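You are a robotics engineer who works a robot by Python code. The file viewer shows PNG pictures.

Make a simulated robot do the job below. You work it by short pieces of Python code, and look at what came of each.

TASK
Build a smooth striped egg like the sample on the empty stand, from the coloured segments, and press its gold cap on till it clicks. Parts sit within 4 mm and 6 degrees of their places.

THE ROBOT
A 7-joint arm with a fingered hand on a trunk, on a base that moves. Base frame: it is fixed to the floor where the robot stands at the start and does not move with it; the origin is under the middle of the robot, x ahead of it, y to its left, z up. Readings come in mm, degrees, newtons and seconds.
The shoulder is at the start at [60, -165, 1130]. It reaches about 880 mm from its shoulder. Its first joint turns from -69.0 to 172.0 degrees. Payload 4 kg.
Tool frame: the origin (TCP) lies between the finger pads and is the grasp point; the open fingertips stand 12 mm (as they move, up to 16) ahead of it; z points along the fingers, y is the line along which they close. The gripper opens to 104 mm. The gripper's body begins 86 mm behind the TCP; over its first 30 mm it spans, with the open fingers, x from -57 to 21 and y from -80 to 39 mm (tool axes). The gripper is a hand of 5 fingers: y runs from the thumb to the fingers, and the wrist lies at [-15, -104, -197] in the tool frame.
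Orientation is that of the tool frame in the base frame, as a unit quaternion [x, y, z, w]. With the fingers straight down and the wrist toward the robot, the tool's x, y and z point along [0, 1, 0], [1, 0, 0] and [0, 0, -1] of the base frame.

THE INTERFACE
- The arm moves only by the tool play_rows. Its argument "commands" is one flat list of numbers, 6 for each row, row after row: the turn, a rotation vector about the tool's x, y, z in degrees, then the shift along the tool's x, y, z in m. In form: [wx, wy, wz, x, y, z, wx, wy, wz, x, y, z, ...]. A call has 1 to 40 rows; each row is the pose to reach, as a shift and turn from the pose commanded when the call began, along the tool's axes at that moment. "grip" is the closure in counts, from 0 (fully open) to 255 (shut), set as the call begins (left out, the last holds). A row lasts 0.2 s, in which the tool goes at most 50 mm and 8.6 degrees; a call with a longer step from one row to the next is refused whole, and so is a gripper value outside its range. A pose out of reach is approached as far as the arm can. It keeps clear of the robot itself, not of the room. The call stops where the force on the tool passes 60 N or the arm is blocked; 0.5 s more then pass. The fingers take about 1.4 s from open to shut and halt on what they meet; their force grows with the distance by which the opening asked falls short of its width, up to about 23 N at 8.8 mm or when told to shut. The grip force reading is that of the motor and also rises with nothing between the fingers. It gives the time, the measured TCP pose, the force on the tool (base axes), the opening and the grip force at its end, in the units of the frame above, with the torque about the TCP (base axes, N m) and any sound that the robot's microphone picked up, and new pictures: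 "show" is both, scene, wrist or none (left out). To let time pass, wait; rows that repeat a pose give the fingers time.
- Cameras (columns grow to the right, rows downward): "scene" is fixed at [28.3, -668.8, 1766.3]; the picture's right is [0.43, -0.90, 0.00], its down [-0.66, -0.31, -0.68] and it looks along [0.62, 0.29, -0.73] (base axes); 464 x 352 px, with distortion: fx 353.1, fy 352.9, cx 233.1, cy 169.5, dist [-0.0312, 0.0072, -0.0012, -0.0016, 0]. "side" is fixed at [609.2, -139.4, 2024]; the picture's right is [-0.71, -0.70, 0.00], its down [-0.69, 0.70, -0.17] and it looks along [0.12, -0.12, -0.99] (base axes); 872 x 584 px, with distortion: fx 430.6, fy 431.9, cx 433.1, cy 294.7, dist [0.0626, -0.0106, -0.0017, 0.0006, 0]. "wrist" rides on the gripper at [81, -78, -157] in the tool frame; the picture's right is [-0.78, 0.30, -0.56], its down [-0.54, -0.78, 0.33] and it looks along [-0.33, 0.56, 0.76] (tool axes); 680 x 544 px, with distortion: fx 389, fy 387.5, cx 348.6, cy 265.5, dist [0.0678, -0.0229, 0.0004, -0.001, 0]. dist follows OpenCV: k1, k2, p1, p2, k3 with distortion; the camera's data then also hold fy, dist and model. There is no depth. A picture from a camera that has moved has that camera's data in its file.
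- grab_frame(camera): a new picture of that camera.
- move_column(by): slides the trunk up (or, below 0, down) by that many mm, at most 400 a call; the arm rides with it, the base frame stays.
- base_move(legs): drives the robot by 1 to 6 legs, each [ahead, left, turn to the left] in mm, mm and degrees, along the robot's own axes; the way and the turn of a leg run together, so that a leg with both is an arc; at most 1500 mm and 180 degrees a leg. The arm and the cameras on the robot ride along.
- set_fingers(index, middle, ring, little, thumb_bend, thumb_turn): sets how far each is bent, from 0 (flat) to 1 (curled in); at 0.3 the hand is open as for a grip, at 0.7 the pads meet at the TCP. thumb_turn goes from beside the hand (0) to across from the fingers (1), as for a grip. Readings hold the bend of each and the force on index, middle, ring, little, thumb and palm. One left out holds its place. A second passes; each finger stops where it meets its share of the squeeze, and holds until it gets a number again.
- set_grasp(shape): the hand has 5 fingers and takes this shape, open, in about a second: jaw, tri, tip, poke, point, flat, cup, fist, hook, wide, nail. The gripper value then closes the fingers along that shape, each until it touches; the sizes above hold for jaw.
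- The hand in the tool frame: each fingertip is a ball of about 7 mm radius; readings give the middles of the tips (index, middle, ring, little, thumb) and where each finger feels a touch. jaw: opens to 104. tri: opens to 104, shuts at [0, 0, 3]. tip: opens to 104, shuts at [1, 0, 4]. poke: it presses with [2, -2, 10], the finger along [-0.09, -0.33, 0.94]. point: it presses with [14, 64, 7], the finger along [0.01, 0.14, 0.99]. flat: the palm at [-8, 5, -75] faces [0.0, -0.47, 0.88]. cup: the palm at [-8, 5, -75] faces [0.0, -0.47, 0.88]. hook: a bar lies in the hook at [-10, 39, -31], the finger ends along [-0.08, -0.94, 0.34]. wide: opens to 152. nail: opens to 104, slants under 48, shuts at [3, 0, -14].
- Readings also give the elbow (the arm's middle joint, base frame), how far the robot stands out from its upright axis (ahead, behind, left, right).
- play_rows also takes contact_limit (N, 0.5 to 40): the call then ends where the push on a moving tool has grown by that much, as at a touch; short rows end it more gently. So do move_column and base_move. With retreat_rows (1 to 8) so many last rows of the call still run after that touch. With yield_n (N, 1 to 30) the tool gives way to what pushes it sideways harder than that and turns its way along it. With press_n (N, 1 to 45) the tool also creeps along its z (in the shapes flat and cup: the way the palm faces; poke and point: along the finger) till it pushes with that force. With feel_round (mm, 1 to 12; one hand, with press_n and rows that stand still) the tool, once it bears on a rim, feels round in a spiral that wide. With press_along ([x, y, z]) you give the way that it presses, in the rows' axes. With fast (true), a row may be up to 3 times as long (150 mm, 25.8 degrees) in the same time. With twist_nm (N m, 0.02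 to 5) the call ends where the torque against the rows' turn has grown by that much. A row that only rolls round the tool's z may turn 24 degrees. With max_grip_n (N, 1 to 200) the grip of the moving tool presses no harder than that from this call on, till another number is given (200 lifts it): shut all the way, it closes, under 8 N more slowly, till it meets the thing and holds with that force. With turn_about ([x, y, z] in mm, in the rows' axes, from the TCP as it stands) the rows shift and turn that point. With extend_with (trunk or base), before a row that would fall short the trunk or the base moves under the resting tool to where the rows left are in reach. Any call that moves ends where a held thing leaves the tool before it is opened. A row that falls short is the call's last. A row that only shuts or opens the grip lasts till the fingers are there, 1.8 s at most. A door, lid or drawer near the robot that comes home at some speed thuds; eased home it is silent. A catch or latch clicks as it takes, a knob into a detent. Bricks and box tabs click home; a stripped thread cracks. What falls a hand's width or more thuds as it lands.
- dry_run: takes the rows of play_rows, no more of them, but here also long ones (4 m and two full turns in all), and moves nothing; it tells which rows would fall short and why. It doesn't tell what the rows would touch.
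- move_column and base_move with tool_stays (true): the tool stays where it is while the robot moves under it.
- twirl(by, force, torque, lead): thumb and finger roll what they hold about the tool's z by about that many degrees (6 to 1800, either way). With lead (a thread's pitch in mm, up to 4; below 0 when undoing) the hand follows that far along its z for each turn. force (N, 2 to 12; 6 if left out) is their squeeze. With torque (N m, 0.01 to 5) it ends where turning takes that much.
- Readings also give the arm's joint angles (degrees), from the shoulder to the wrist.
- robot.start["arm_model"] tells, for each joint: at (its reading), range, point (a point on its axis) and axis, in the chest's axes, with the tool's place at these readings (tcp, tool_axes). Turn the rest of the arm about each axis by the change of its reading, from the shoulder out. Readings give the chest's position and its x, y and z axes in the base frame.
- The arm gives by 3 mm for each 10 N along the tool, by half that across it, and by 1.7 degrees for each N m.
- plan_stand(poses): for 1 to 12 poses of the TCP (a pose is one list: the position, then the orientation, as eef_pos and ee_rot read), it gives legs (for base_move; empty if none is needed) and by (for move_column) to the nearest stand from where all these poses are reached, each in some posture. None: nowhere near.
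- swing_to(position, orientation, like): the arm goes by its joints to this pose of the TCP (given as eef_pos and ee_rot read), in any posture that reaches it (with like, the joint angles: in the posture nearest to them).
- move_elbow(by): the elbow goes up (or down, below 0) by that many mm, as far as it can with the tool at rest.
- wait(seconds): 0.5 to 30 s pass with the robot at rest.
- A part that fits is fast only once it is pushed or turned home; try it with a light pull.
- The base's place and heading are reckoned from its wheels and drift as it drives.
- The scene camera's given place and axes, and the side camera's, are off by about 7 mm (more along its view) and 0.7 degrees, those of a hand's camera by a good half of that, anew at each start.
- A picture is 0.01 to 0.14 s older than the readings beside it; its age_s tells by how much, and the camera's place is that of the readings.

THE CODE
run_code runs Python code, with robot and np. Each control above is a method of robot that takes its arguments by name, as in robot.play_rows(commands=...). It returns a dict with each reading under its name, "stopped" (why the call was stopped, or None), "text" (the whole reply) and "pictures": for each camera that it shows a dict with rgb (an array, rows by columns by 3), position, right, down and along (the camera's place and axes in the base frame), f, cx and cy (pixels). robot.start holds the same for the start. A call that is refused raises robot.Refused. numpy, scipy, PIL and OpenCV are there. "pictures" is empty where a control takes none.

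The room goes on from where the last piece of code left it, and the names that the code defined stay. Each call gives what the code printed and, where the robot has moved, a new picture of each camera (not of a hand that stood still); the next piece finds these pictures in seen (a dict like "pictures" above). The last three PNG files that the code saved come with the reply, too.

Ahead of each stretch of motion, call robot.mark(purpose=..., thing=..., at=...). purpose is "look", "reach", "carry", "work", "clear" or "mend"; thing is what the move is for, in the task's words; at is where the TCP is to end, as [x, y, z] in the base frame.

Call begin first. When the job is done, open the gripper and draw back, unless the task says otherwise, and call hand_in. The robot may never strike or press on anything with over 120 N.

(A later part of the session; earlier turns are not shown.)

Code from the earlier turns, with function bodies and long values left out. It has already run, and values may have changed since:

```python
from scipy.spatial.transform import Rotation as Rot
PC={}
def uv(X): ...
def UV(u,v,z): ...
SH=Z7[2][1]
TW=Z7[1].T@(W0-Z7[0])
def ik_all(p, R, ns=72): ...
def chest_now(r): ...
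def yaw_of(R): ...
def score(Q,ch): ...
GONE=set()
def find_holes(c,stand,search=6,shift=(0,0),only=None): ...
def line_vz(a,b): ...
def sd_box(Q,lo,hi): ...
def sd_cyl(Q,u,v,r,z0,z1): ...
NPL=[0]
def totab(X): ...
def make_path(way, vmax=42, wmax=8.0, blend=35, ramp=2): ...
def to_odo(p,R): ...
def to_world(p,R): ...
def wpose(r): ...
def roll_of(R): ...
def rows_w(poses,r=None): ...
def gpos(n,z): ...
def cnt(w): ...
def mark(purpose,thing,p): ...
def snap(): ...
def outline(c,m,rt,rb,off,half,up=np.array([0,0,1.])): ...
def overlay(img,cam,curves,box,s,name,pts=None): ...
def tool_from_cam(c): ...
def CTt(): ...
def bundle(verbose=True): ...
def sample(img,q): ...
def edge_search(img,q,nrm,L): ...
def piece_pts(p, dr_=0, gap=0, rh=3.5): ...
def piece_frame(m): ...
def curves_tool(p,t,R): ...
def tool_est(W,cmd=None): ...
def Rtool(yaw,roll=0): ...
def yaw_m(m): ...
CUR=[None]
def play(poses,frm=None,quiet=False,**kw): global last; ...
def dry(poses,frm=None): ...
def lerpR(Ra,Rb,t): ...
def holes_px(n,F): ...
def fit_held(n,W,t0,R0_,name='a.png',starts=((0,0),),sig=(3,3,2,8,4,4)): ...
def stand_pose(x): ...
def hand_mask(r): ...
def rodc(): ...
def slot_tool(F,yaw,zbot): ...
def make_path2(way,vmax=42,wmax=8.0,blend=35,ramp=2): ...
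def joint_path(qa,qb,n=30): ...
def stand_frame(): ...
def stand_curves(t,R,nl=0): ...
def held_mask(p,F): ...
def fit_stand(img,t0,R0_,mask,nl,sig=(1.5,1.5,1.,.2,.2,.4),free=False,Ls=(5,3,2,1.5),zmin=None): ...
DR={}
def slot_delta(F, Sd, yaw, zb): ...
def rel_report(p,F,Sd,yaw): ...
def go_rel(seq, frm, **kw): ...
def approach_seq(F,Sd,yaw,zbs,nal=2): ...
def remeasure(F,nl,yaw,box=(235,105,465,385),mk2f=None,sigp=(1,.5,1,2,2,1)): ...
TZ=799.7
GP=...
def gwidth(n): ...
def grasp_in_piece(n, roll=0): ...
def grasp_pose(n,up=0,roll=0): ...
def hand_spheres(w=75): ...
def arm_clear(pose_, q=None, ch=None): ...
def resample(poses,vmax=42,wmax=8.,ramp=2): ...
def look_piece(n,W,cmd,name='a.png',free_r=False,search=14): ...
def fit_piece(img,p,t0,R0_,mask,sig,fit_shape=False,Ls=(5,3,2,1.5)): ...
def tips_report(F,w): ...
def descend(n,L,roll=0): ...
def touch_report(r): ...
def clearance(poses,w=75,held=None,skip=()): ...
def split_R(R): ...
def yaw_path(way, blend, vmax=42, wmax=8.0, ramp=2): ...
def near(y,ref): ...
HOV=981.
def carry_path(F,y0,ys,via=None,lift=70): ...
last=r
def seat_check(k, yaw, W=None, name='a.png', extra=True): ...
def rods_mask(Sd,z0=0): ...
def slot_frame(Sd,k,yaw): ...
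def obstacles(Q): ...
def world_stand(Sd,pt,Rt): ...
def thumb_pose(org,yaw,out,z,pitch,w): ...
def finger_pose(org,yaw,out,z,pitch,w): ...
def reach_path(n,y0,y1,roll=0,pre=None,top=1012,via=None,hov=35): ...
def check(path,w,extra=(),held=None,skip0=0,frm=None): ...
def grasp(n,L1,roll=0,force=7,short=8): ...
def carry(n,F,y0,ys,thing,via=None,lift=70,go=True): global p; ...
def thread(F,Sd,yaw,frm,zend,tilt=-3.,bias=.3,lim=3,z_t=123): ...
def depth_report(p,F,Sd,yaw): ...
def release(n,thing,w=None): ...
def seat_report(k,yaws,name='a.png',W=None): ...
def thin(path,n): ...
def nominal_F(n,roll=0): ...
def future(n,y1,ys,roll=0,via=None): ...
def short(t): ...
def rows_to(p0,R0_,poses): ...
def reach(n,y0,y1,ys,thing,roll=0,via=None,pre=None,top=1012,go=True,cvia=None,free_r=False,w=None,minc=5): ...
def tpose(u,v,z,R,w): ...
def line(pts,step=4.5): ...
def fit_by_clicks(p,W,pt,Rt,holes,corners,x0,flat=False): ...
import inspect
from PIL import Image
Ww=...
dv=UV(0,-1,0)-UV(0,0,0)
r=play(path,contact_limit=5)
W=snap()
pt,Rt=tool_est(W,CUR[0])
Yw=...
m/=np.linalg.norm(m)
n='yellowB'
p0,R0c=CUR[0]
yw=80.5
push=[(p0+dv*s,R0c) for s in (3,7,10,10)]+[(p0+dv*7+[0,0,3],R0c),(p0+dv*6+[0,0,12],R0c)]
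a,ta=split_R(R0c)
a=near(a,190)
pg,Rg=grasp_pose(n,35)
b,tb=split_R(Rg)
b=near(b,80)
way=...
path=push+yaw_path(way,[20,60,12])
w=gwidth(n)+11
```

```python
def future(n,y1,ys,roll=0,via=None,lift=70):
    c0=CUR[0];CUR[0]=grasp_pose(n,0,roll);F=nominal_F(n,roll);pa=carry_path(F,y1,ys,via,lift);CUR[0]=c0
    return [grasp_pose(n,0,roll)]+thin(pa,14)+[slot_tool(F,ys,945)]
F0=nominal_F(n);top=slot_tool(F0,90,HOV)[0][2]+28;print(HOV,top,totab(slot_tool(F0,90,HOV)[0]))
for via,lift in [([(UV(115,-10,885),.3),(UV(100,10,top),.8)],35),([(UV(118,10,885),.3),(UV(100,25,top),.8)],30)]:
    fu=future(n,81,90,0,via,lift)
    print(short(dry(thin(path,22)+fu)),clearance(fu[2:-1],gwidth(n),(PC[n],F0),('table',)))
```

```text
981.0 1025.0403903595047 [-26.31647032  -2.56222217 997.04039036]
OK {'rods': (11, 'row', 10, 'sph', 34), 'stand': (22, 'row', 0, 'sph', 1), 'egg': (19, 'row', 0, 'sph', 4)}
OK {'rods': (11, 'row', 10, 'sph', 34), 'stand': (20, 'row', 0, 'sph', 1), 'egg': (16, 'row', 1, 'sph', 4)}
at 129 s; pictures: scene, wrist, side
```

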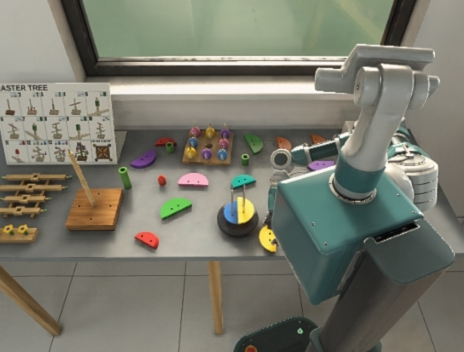

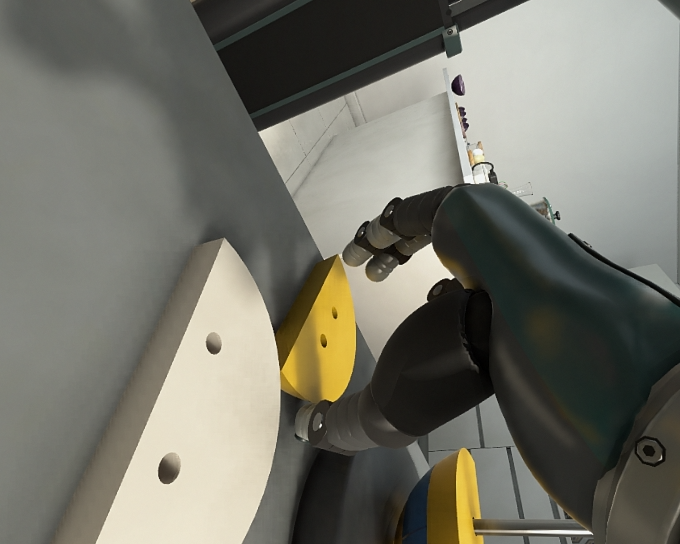

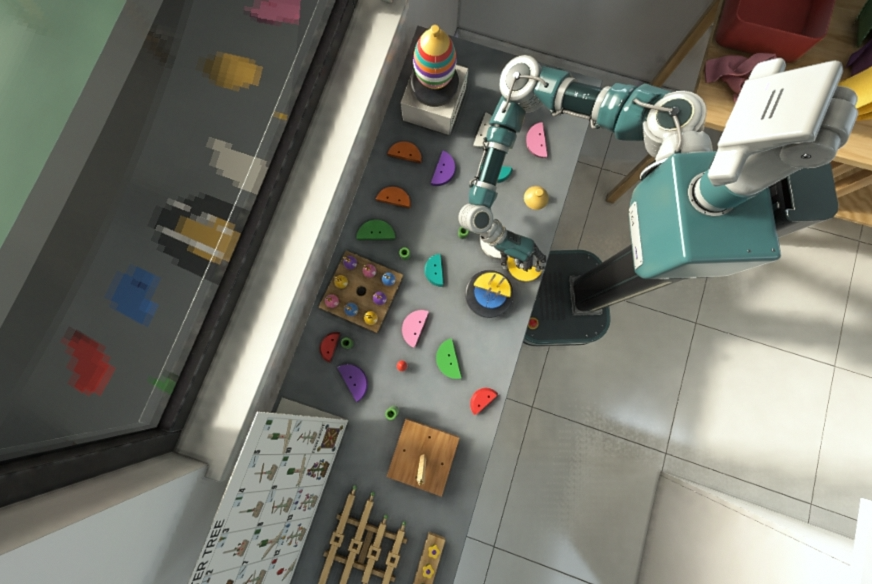

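```python
mark('mend','yellow segment',grasp_pose(n)[0])
r=play(path[:6]);
r=play(path[6:],grip=cnt(w))
W=snap();L1=look_piece(n,W,CUR[0],'c.png');print(totab(PC[n]['c']),clearance([grasp_pose(n)],w,skip=('table',)))
```

```text
t 130.5 stop None tcp [100.2 -71.4 839.8] yaw -164.8 err [ 0.6  1.5 -0.2] F [0.9, -0.4, -0.1] w 75.7 ff [0.0, 0.1, 0.1, 0.1, 0.1, 0.1] q [  63   39 -100  104  124  -69 -133] {}
t 134.5 stop None tcp [ 92.1 -79.9 849.5] yaw 80.4 err [ 1.5  1.3 -1.2] F [0.5, 0.4, -0.1] w 61.7 ff [0.0, 0.1, 0.0, 0.0, 0.0, 0.0] q [ 40  50 -89 140  17 -56  36] {}
yellowB holes 2 shift [ 2.9 -0.   0.3] dyaw 0.22 shape [ 0.   -0.01 -0.03] n 106 106 med 0.07 sd [0.16 0.14 0.4 ]
[118.62120569 -83.45317471 813.7       ] {'stand': (2, 'row', 0, 'sph', 4), 'egg': (17, 'row', 0, 'sph', 6)}
at 135 s; pictures: scene, wrist, side, c.png
```

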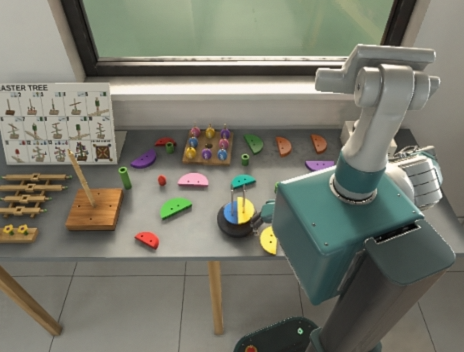

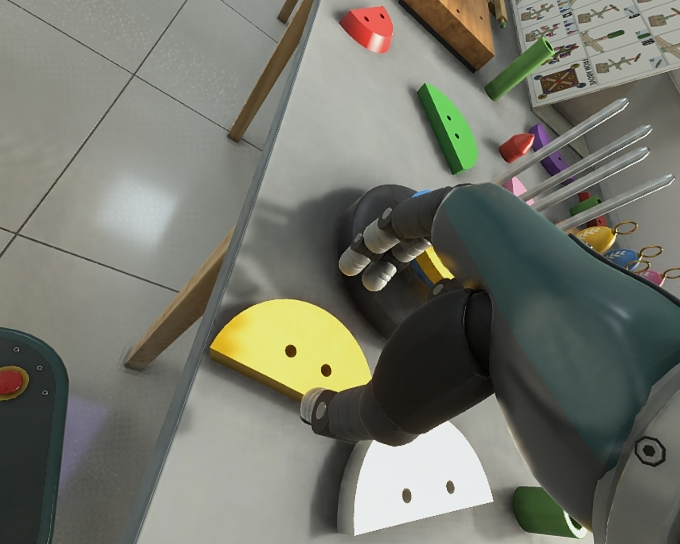

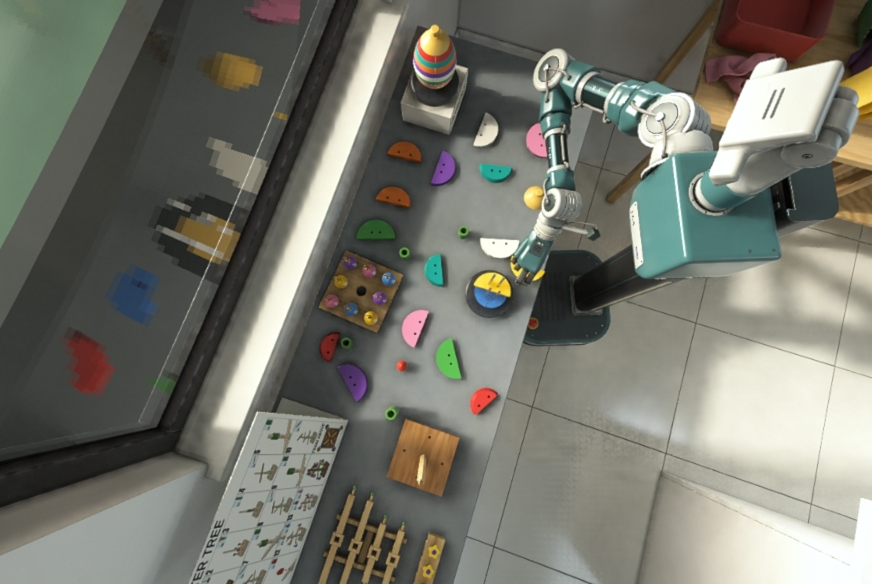

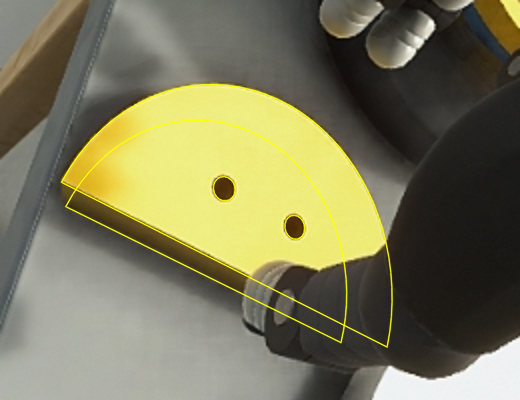

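```python
FH=grasp(n,L1)
```

```text
t 136.8 stop None tcp [ 94.3 -78.2 815.2] yaw 80.5 err [ 1.2  0.3 -0.9] F [0.1, 0.3, -0.2] w 61.7 ff [0.0, 0.1, 0.0, 0.0, 0.1, 0.0] q [ 36  50 -90 135  14 -51  36] {}
yellowB holes 2 shift [-0.1  0.2 -0.1] dyaw -0.02 shape [ 0.02  0.01 -0.01] n 104 103 med 0.08 sd [0.16 0.15 0.33]
finger heights [np.float64(15.0), np.float64(15.2), np.float64(11.2)] thumb x,y [-0.3 -6.8]
t 139.5 stop None tcp [ 94.1 -78.3 815.3] yaw 80.6 err [ 1.   0.4 -0.8] F [0.0, -0.3, 0.2] w 41.7 ff [0.6, 0.7, 0.1, 0.1, 1.4, 0.1] q [ 36  50 -90 135  14 -51  36] {'mean force': [0.02, 0.03, 0.03], 'touch': [[7.7, 20.1, 3.1], [-8.1, 20.9, 1.9], None, None, [0.3, -24.8, 2.1]]}
 touch 0 [7.7, 20.1, 3.1] dist 6.6 down -3.0; touch 1 [-8.1, 20.9, 1.9] dist 6.3 down -16.0; touch 4 [0.3, -24.8, 2.1] dist 6.8 down -13.0;
held [ -0.2 -25.5   0.4] turned [-13.5  -0.2  -0.1] 73 73
finger heights [np.float64(2.4), np.float64(2.6), np.float64(12.3)] thumb x,y [ 0.2 -2.6]
at 140 s; pictures: scene, wrist, side, b.png
```

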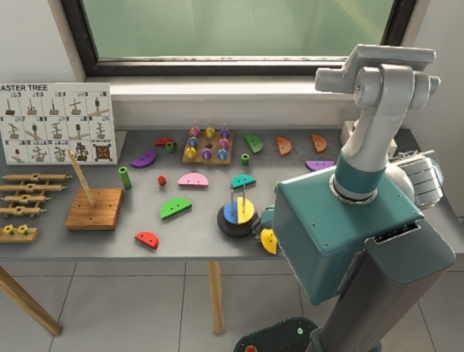

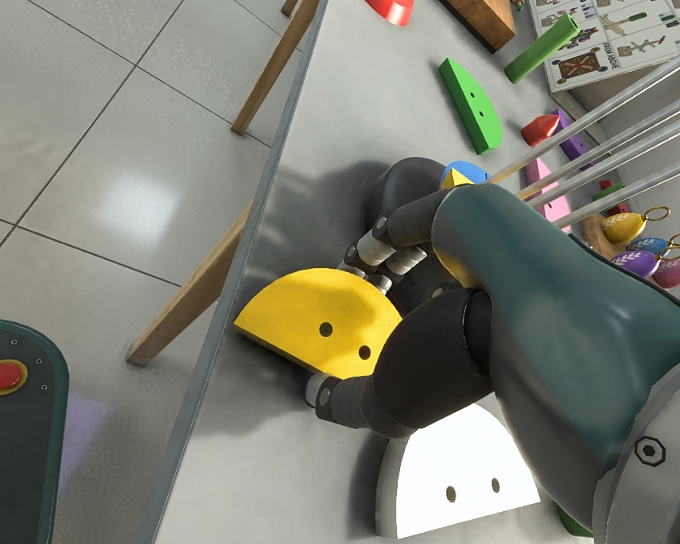

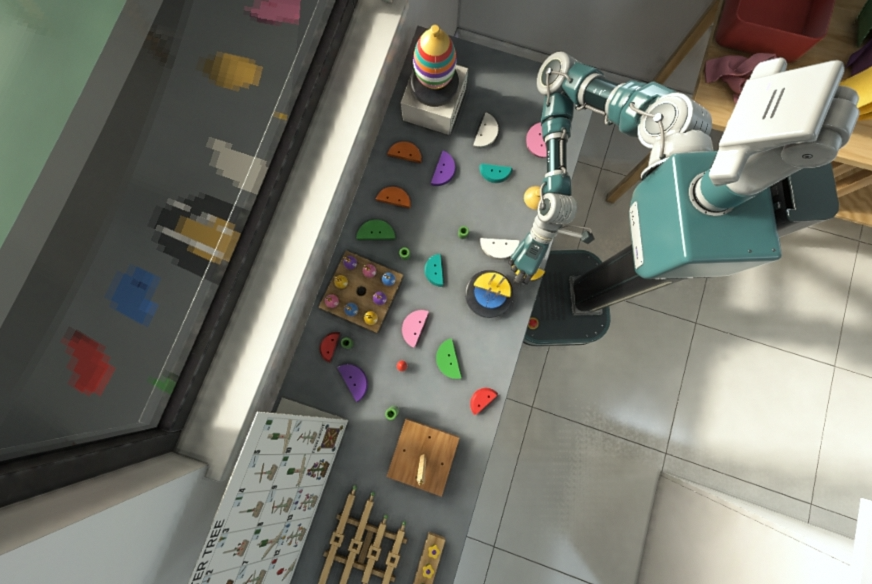

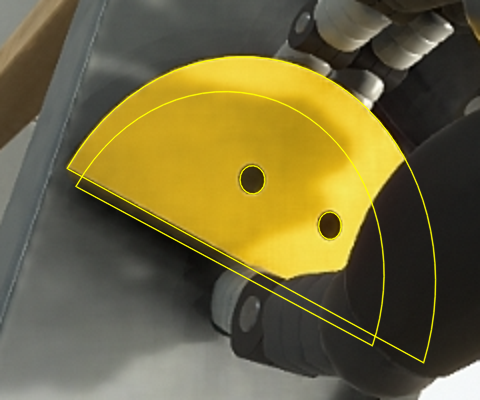

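```python
print(last['fingertips'])
p=PC[n]
r=play([CUR[0]]*4,grip=cnt(34),max_grip_n=6);touch_report(r)
W=snap();F=fit_piece(W['rgb'],p,FH['t'],FH['R'],hand_mask(last),(2,2,1.5,4,3,3),Ls=(6,4,2.5,2,1.5))
print('held',F['t'].round(1),'turned',np.degrees(Rot.from_matrix(FH['R'].T@F['R']).as_rotvec()).round(1),F['n'],F['nin']);tips_report(F,r['width'])
overlay(W['rgb'],CTt(),curves_tool(p,F['t'],F['R']),(200,240,440,440),2,'b.png')
print([(F['R'].T@(np.array(t)-F['t'])).round(1) for t in r['fingertips']],[(F['R'].T@(np.array(t)-F['t'])).round(1) for t in r['touch'] if t])
```

```text
[[9.4, 26.4, 3.9], [-8.6, 26.8, 4.1], [-24.4, -6.7, -57.5], [-37.1, -8.1, -63.4], [-0.2, -31.5, 3.1]]
t 140.6 stop None tcp [ 94.  -78.3 815.3] yaw 80.6 err [ 1.   0.5 -0.8] F [0.2, 0.3, -0.6] w 41.2 ff [3.2, 2.7, 0.0, 0.0, 5.9, 0.1] q [ 36  50 -90 135  14 -51  36] {'mean force': [0.18, 0.16, -0.02], 'touch': [[7.8, 20.4, 3.2], [-7.7, 20.9, 1.8], None, None, [-0.3, -24.8, 2.5]]}
 touch 0 [7.8, 20.4, 3.2] dist 6.4 down -2.0; touch 1 [-7.7, 20.9, 1.8] dist 7.1 down -19.0; touch 4 [-0.3, -24.8, 2.5] dist 5.2 down -11.0;
held [ -0.3 -25.2  -0.6] turned [ 0.2  1.6 -0.1] 72 72
finger heights [np.float64(1.3), np.float64(2.0), np.float64(11.3)] thumb x,y [ 0.2 -2.9]
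[array([ 8.6, 50.6, 12.7]), array([-8.8, 51.1, 13. ]), array([-23.5,  28. , -59. ]), array([-33.5,  28.3, -66. ]), array([ 0.4, -5.3,  3. ])] [array([ 7.6, 44.5, 11. ]), array([-7.9, 45.1,  9.3]), array([-0.1, -0.1,  3.1])]
at 141 s; pictures: scene, wrist, side, b.png
```

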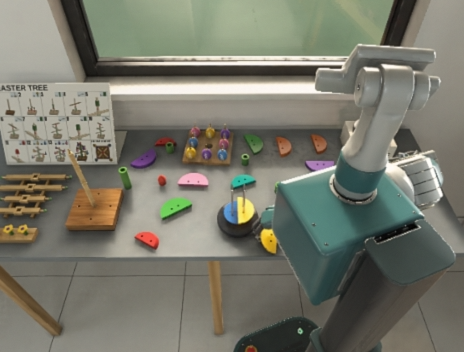

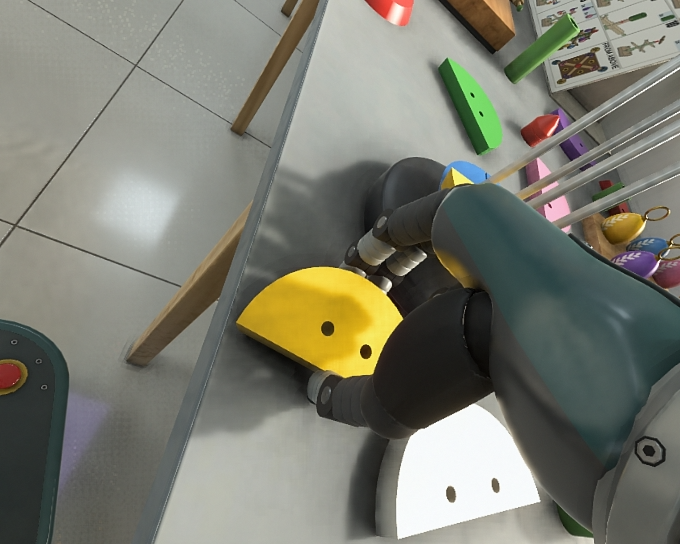

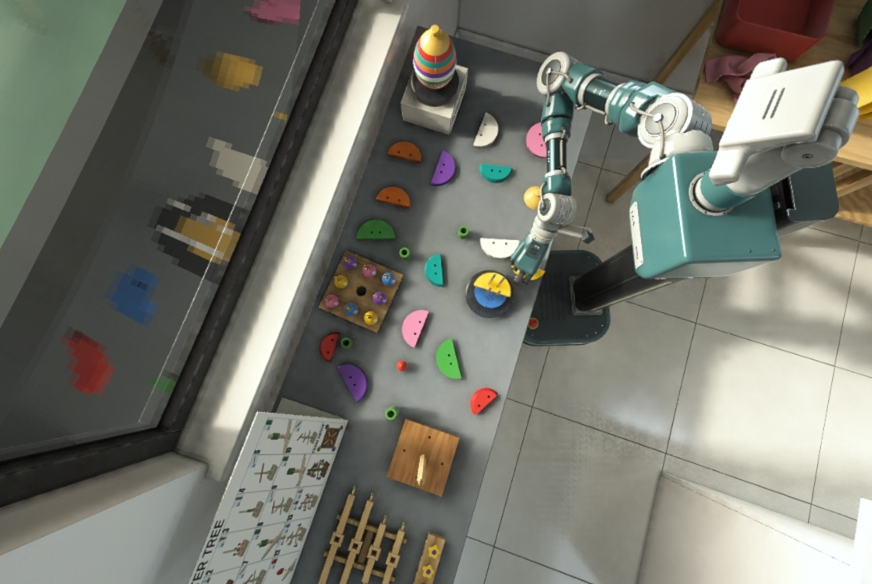

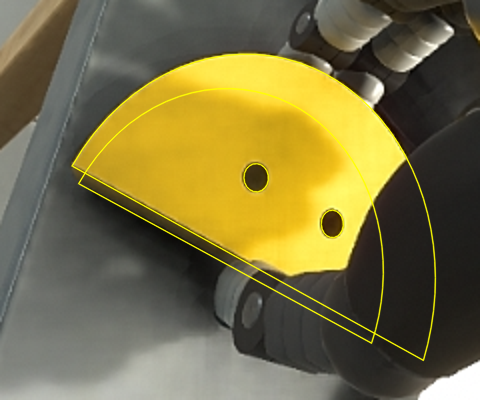

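```python
FH=F
def carry(n,F,y0,ys,thing,via=None,lift=70,go=True,purpose='carry',minc=4):
    global p
    p=PC[n];path=carry_path(F,y0,ys,via,lift);ok,cl=check(path,gwidth(n),[slot_tool(F,ys,945)],(p,F),2)
    if not(go and ok and min([v[0] for v in cl.values()]+[99])>=minc): return None
    mark(purpose,thing,slot_tool(F,ys,945)[0]);r=play(path);touch_report(r);GONE.add(n)
    if r['stopped']: return None
    return remeasure(F,p['k'],ys,box=(170,240,440,540),sigp=(1,1,1,3,2,1.5))
top=slot_tool(FH,90,HOV)[0][2]+28
out=carry(n,FH,81,90,'yellow segment',via=[(UV(115,-10,885),.3),(UV(100,10,top),.8)],lift=35)
```

```text
11 {'rods': (11, 'row', 8, 'sph', 34), 'egg': (21, 'row', 0, 'sph', 4)} every row is in reach
t 143.3 stop None tcp [-27.7  -0.6 989.8] yaw 89.0 err [ 1.   2.4 -0.7] F [1.7, 0.2, -1.5] w 41.2 ff [3.1, 2.6, 0.0, 0.0, 5.7, 0.0] q [ 78  24 -83 120  68 -72  26] {'touch': [[7.5, 21.6, 3.6], [-7.4, 22.6, 3.0], None, None, [0.2, -24.5, 1.7]]}
 touch 0 [7.5, 21.6, 3.6] dist 5.3 down -12.0; touch 1 [-7.4, 22.6, 3.0] dist 5.2 down -26.0; touch 4 [0.2, -24.5, 1.7] dist 5.6 down -6.0;
held [ -0.6 -25.   -0.2] [-9.3  1.4 -0.1] 71 71
stand [ 1.04  0.21 -0.11  0.02 -0.03  0.2   0.22  0.01] (22, 134) 144 [0.09 0.41 0.71 0.18 0.07 0.16]
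holes from tips (along, out, down) [array([-0.89,  1.55, -8.41]), array([-0.89,  1.78, -8.28])] tilt [-0.4 -0.3  0.5]
at 143 s; pictures: scene, wrist, side, a.png
```

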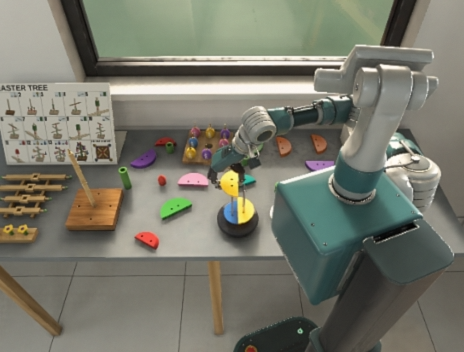

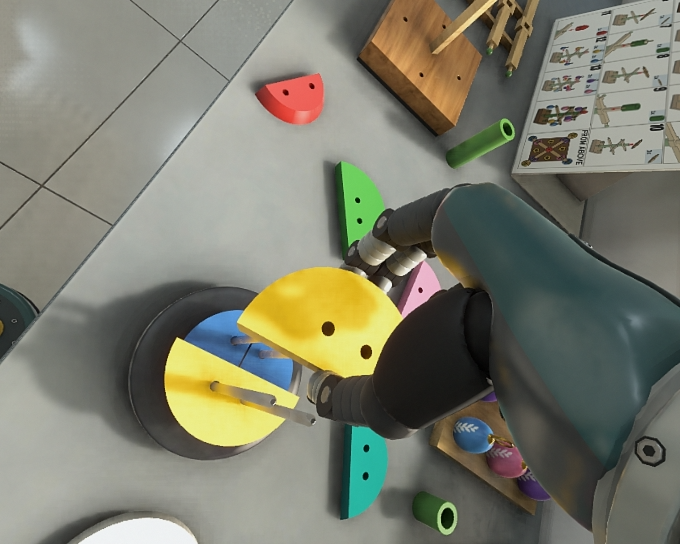

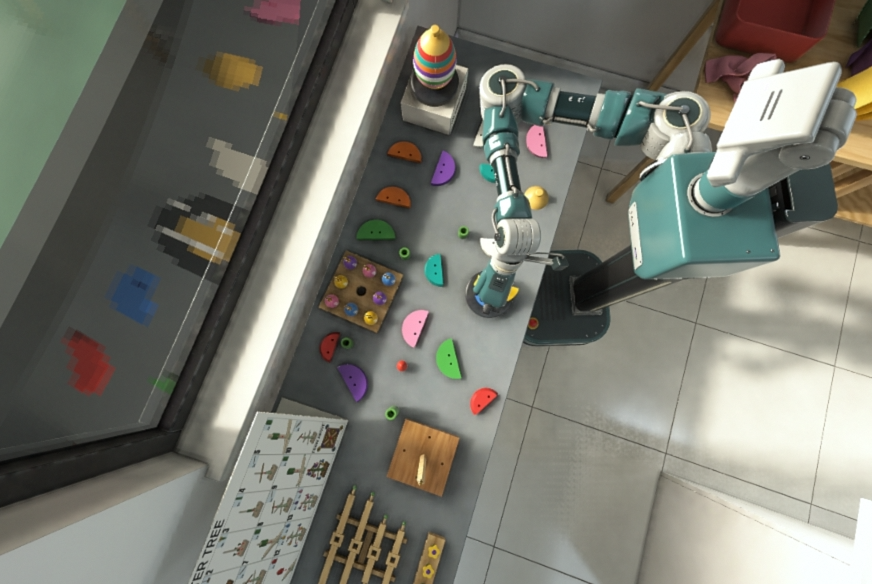

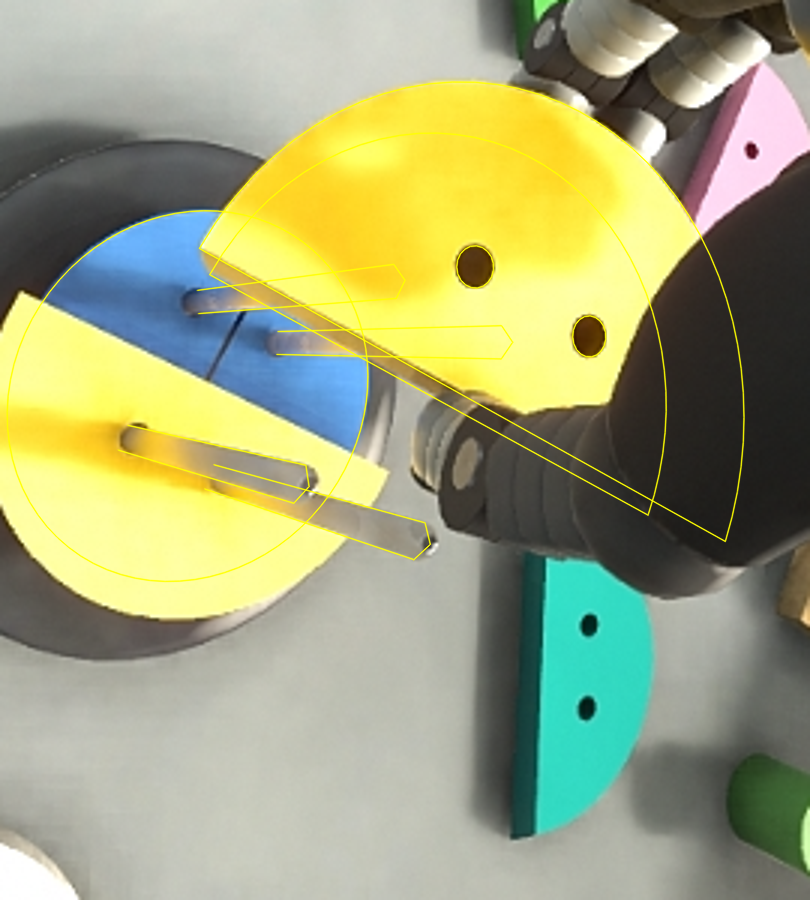

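```python
W,pt,Rt,F,Sd=out
r=thread(F,Sd,90,(pt,Rt),108,tilt=-3,bias=0)
W,pt,Rt,F,Sd=remeasure(F,1,90,box=(170,240,440,540));depth_report(p,F,Sd,90)
```

```text
t 146.8 stop None tcp [-25.9  -3.6 954. ] yaw 89.9 err [-1.1  0.7 -0.1] F [0.4, -0.1, -0.2] w 41.2 ff [3.0, 2.8, 0.0, 0.1, 5.5, 0.0] q [ 74  26 -86 120  62 -68  25] {'touch': [[7.9, 20.4, 2.3], [-7.7, 22.2, 4.0], None, None, [-0.1, -23.5, 2.4]]}
 touch 0 [7.9, 20.4, 2.3] dist 6.7 down -19.0; touch 1 [-7.7, 22.2, 4.0] dist 5.3 down -13.0; touch 4 [-0.1, -23.5, 2.4] dist 6.4 down 0.0;
held [ -1.2 -24.9  -0.5] [-9.4  1.2 -0.5] 66 65
stand [ 0.26  0.35 -0.62 -0.03  0.01  0.2  -0.02  0.02] (11, 99) 95 [0.13 0.45 0.88 0.18 0.08 0.2 ]
holes from tips (along, out, down) [array([-0.14,  0.56, 27.11]), array([-0.14,  0.39, 27.21])] tilt [-2.9 -0.2 -0.4]
hole offsets top [array([-0.1, -0.1]), array([-0.1, -0.3])] bottom [array([-0.1,  0.6]), array([-0.1,  0.4])]
at 147 s; pictures: scene, wrist, side, a.png
```

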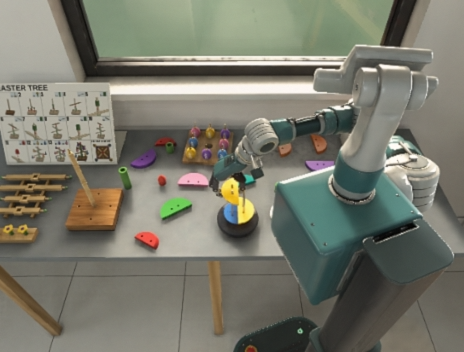

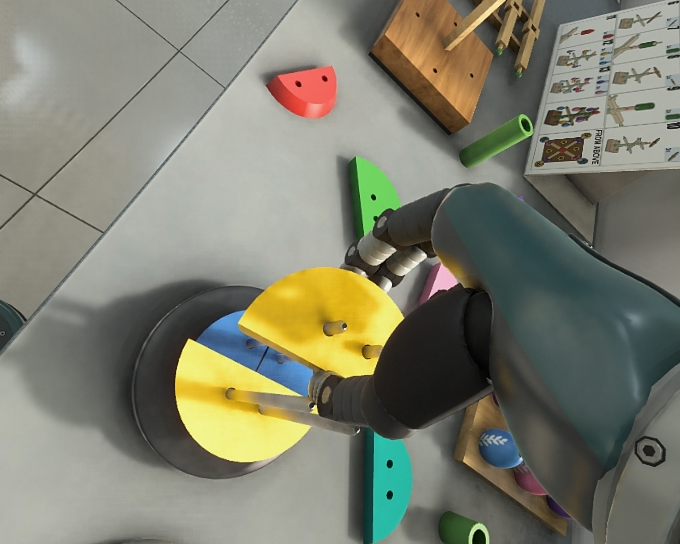

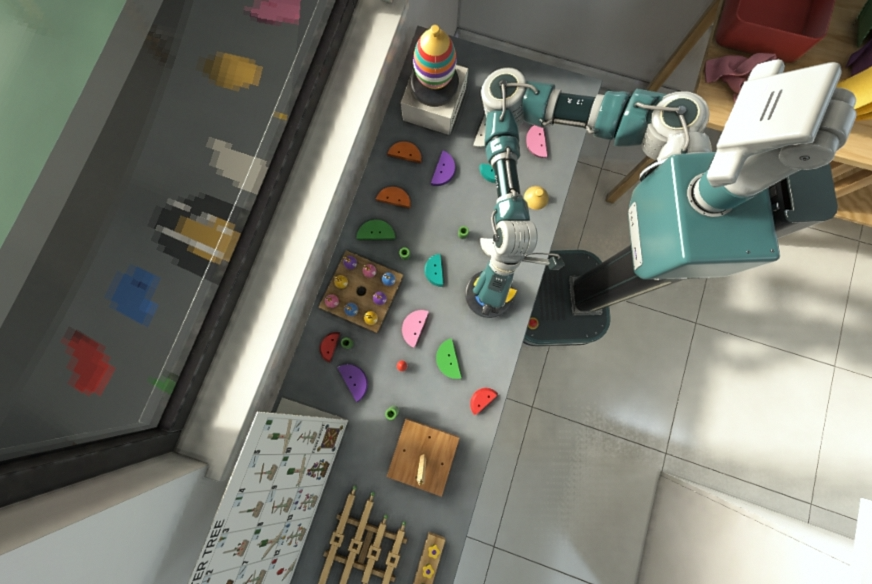

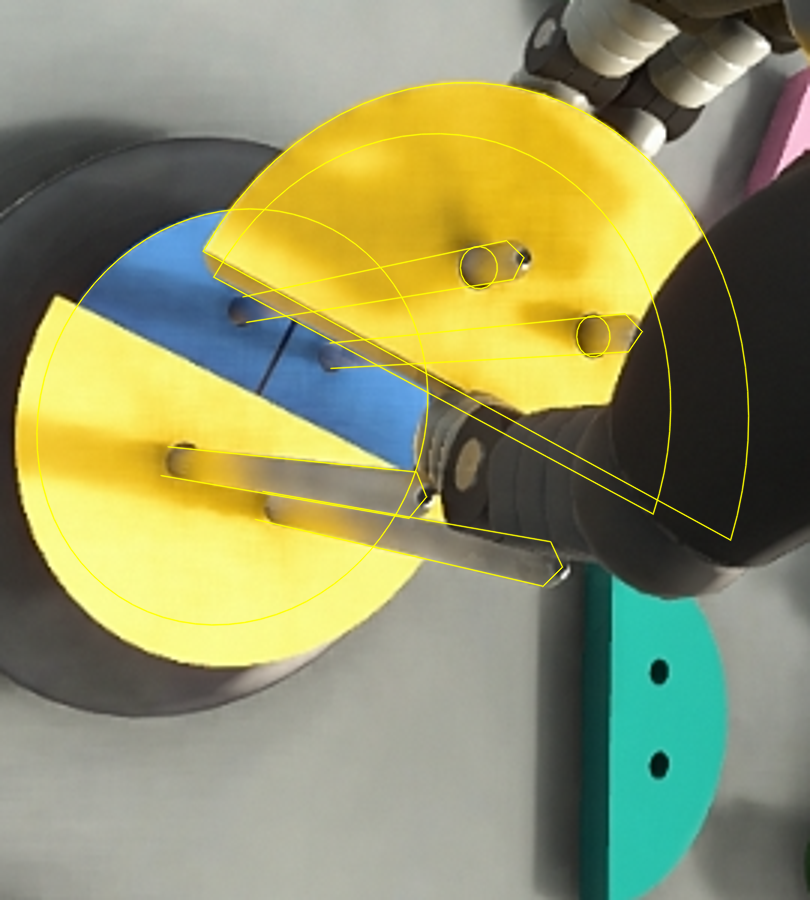

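```python
r=release(n,'yellow segment');print(r.get('sound'),r['text'][-300:])
Sd,pt,Rt,ok=seat_report(1,[90,270]);print(ok,NPL)
```

```text
t 148.6 stop None tcp [-26.3  -3.3 953.8] yaw 89.9 err [-1.   1.2 -0.3] F [0.1, -0.3, -0.1] w 59.1 ff [0.0, 0.1, 0.0, 0.0, 0.1, 0.0] q [ 74  26 -86 120  62 -68  25] {'mean force': [-0.17, 0.07, -0.06]}
None n about the tool's z of: [130.0, -200.0]
trunk travel left (down, up): [-724.0, 186.0]
robot x, y, heading: [430.9, -719.0, 46.9]
stands out: [453.0, 240.0, 240.0, 359.0]
chest position: [435.3, -719.8, 1228.9]
chest axes: [[0.6841, 0.7294, -0.0025], [-0.7294, 0.6841, 0.0015], [0.0028, 0.0008, 1.0]]
slot 90 inliers seated/caught [96, 78] top middle [ 0.  -0.1 -0.1] tilt [-0.1 -0.  -0.1]
slot 270 inliers seated/caught [102, 90] top middle [-0.1 -0.  -0.2] tilt [0.1 0.1 0.3]
False [4]
at 149 s; pictures: scene, wrist, side, a.png
```

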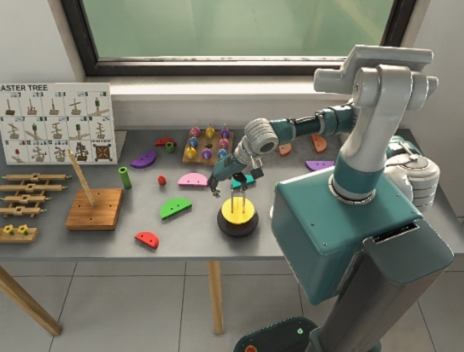

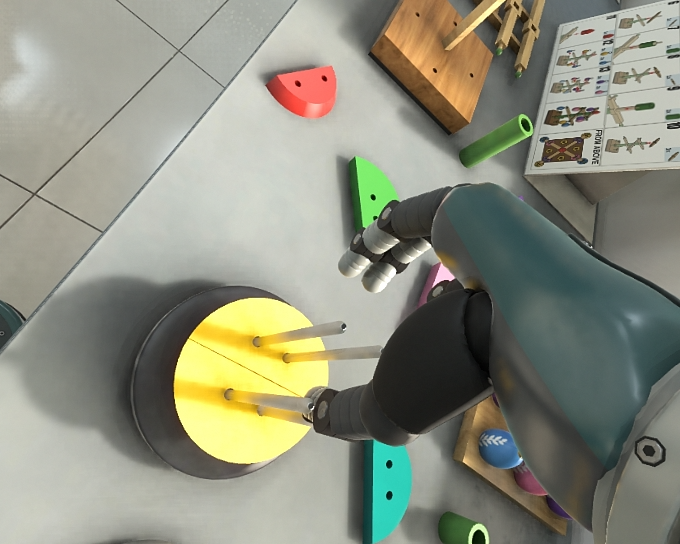

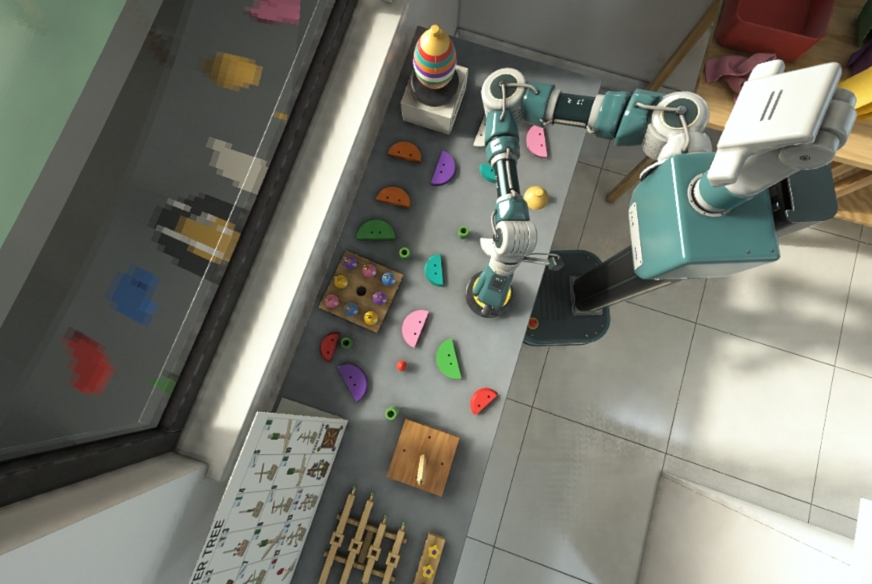

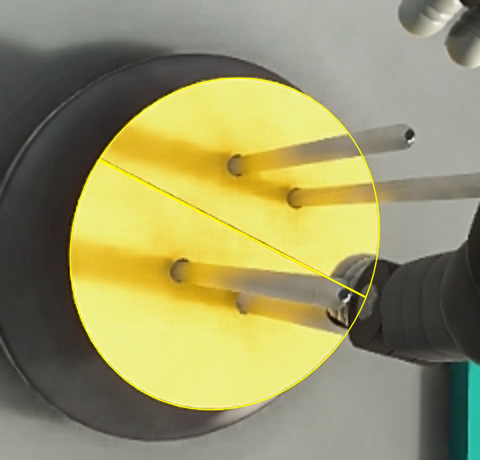

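```python
GP['pink']=(9.8,12.2)
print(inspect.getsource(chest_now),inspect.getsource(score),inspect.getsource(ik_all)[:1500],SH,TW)
ch=to_world(*chest_now(last));print(totab(ch[0]),totab(ch[0]+ch[1]@SH))
print(robot.start['arm_model'])
for n_,y1,ys in [('pinkA',24,0),('pinkA',24,180),('pinkB',-4,0),('pinkB',-4,180)]:
    print(n_,ys,end=' ');reach(n_,90,y1,ys,'pink segment',go=False)
```

```text
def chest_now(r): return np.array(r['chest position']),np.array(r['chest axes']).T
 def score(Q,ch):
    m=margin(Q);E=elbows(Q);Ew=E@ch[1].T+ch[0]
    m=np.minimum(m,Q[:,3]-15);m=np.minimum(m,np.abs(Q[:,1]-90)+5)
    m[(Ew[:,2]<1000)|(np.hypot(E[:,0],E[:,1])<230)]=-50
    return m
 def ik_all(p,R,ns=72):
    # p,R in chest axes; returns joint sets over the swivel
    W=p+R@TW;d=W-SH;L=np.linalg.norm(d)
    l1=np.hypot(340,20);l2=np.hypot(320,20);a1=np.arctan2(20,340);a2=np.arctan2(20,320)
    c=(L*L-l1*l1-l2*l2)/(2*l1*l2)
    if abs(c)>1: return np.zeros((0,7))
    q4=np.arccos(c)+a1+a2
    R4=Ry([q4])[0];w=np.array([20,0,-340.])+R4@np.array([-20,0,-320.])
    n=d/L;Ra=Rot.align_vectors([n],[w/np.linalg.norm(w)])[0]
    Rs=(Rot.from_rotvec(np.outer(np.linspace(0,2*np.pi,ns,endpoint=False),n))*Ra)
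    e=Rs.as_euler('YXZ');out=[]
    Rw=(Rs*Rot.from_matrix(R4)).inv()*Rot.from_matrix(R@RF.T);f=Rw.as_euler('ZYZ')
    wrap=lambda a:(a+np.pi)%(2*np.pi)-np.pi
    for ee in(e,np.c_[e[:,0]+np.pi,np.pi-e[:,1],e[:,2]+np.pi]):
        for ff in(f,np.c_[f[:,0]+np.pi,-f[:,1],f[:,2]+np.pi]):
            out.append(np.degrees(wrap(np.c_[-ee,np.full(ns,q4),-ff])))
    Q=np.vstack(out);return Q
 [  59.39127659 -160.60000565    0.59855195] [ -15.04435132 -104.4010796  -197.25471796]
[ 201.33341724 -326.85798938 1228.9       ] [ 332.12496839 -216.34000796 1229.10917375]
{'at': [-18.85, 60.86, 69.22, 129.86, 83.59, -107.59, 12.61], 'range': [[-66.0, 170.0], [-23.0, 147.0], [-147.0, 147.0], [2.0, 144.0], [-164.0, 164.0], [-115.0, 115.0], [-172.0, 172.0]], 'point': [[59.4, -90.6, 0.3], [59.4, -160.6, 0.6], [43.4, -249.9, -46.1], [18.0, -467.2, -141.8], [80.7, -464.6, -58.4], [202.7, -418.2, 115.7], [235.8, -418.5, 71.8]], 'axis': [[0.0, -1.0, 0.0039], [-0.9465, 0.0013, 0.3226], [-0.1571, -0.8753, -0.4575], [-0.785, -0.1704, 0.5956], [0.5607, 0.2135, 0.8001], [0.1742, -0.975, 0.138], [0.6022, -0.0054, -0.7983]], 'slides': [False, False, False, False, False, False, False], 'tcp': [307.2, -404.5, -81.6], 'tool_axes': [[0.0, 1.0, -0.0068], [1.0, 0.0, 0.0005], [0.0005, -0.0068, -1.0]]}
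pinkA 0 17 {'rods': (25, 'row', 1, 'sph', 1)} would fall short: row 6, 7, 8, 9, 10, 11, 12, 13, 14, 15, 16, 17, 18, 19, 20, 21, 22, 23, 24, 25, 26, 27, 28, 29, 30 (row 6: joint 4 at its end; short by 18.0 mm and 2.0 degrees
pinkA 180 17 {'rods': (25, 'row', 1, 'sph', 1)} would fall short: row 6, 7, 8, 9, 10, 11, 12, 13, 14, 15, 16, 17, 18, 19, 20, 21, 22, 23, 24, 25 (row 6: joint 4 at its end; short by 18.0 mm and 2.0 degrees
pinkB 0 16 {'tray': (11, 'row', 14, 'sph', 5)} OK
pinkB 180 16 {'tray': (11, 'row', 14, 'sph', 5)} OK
at 149 s; pictures: scene, wrist, side
```

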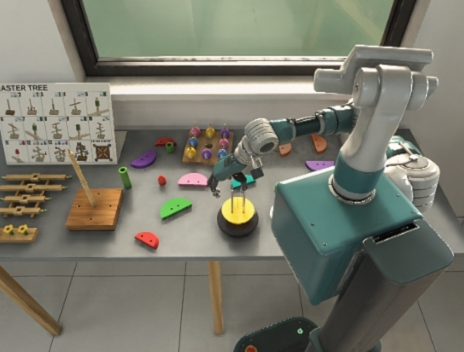

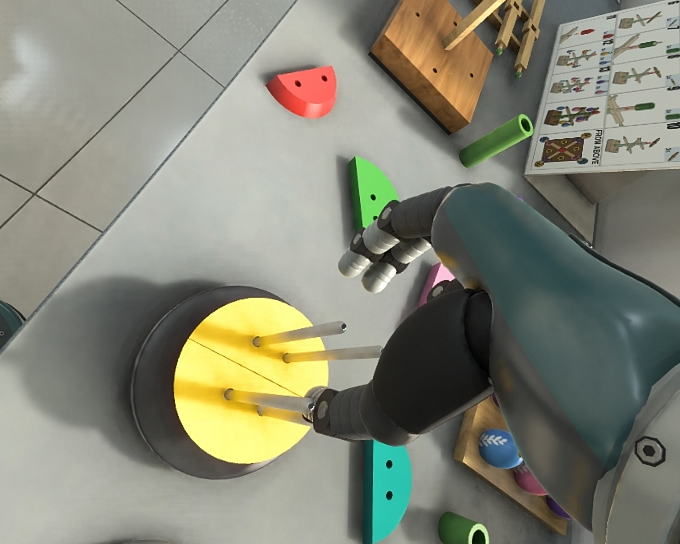

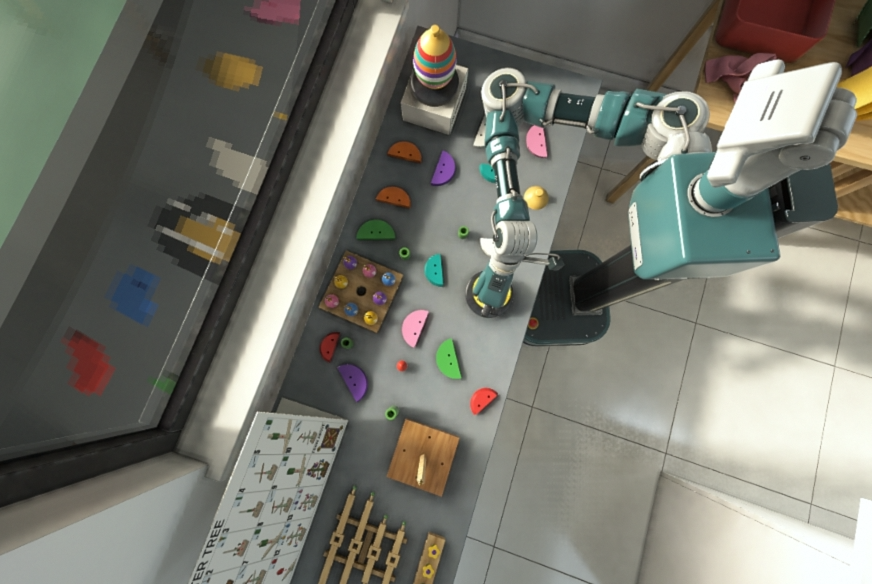

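```python
n='pinkB'
L1=reach(n,90,-4,0,'pink segment',free_r=True)
print(PC[n].get('dr'))
```

```text
16 {'tray': (11, 'row', 14, 'sph', 5)} OK
t 152.8 stop None tcp [-154.9  174.3  846.8] yaw -3.7 err [-0.7 -0.2 -1.9] F [0.2, 0.5, -0.7] w 65.2 ff [0.0, 0.0, 0.1, 0.0, 0.0, 0.0] q [ 67  -8 -90  61  32 -86  97] {}
elbow [ 168.   50. 1097.]
pinkB holes 2 shift [ 0.5 -0.2  0.1] dyaw 0.36 shape [ 0.14  0.   -0.03] n 107 107 med 0.08 sd [0.2  0.16 0.47]
0.14478566478496976
at 153 s; pictures: scene, wrist, side, c.png
```

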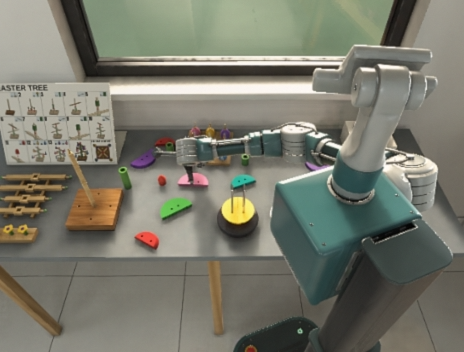

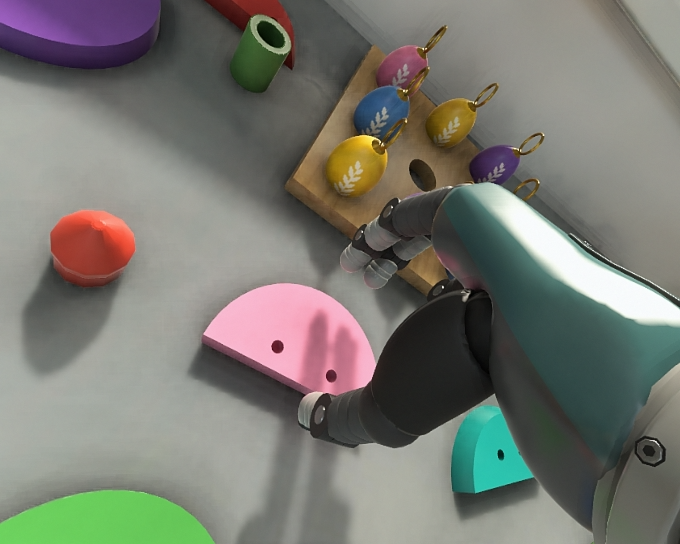

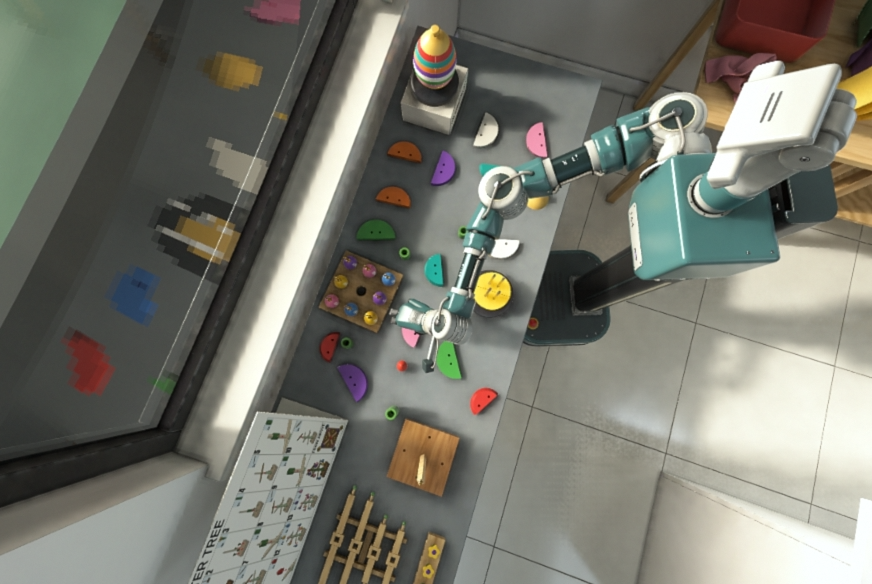

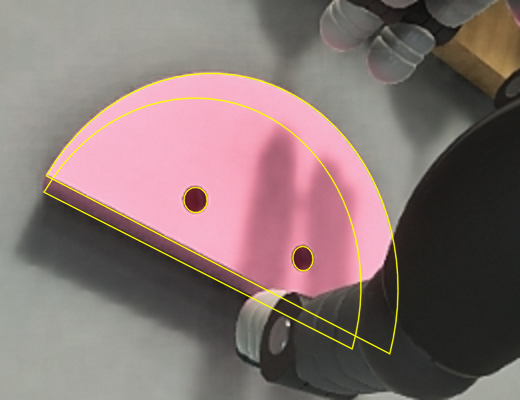

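```python
PC['pinkA']['dr']=PC[n]['dr'];print(DR)
DR[3]=PC[n]['dr']
FH=grasp(n,L1,force=8,short=11)
```

```text
{2: np.float64(0.35424247171432055)}
t 155.2 stop None tcp [-155.2  175.9  813.7] yaw -3.5 err [ 0.1  0.8 -0.2] F [0.8, 0.6, -0.6] w 65.2 ff [0.1, 0.0, 0.0, 0.0, 0.0, 0.1] q [ 64  -9 -91  56  30 -82  98] {}
pinkB holes 1 shift [-0.1 -0.4 -0.3] dyaw 0.2 shape [0.01 0.01 0.01] n 92 89 med 0.09 sd [0.16 0.15 0.34]
finger heights [np.float64(10.2), np.float64(10.5), np.float64(12.6)] thumb x,y [ 0.9 -6.7]
t 157.5 stop None tcp [-153.8  174.8  812.9] yaw -3.5 err [-0.2 -0.3 -0.6] F [0.7, -0.4, -0.4] w 46.9 ff [4.0, 3.4, 0.0, 0.1, 7.5, 0.0] q [ 64  -9 -91  57  30 -82  98] {'mean force': [0.07, -0.03, 0.37], 'touch': [[7.1, 25.6, 3.6], [-8.3, 25.8, 2.9], None, None, [0.2, -27.2, 3.1]]}
 touch 0 [7.1, 25.6, 3.6] dist 4.7 down -1.0; touch 1 [-8.3, 25.8, 2.9] dist 5.3 down -9.0; touch 4 [0.2, -27.2, 3.1] dist 4.6 down 5.0;
held [ -0.7 -27.3   0.1] turned [-0.3  0.1  0.1] 67 67
finger heights [np.float64(9.1), np.float64(9.4), np.float64(11.7)] thumb x,y [ 0.7 -3.2]
at 158 s; pictures: scene, wrist, side, b.png
```

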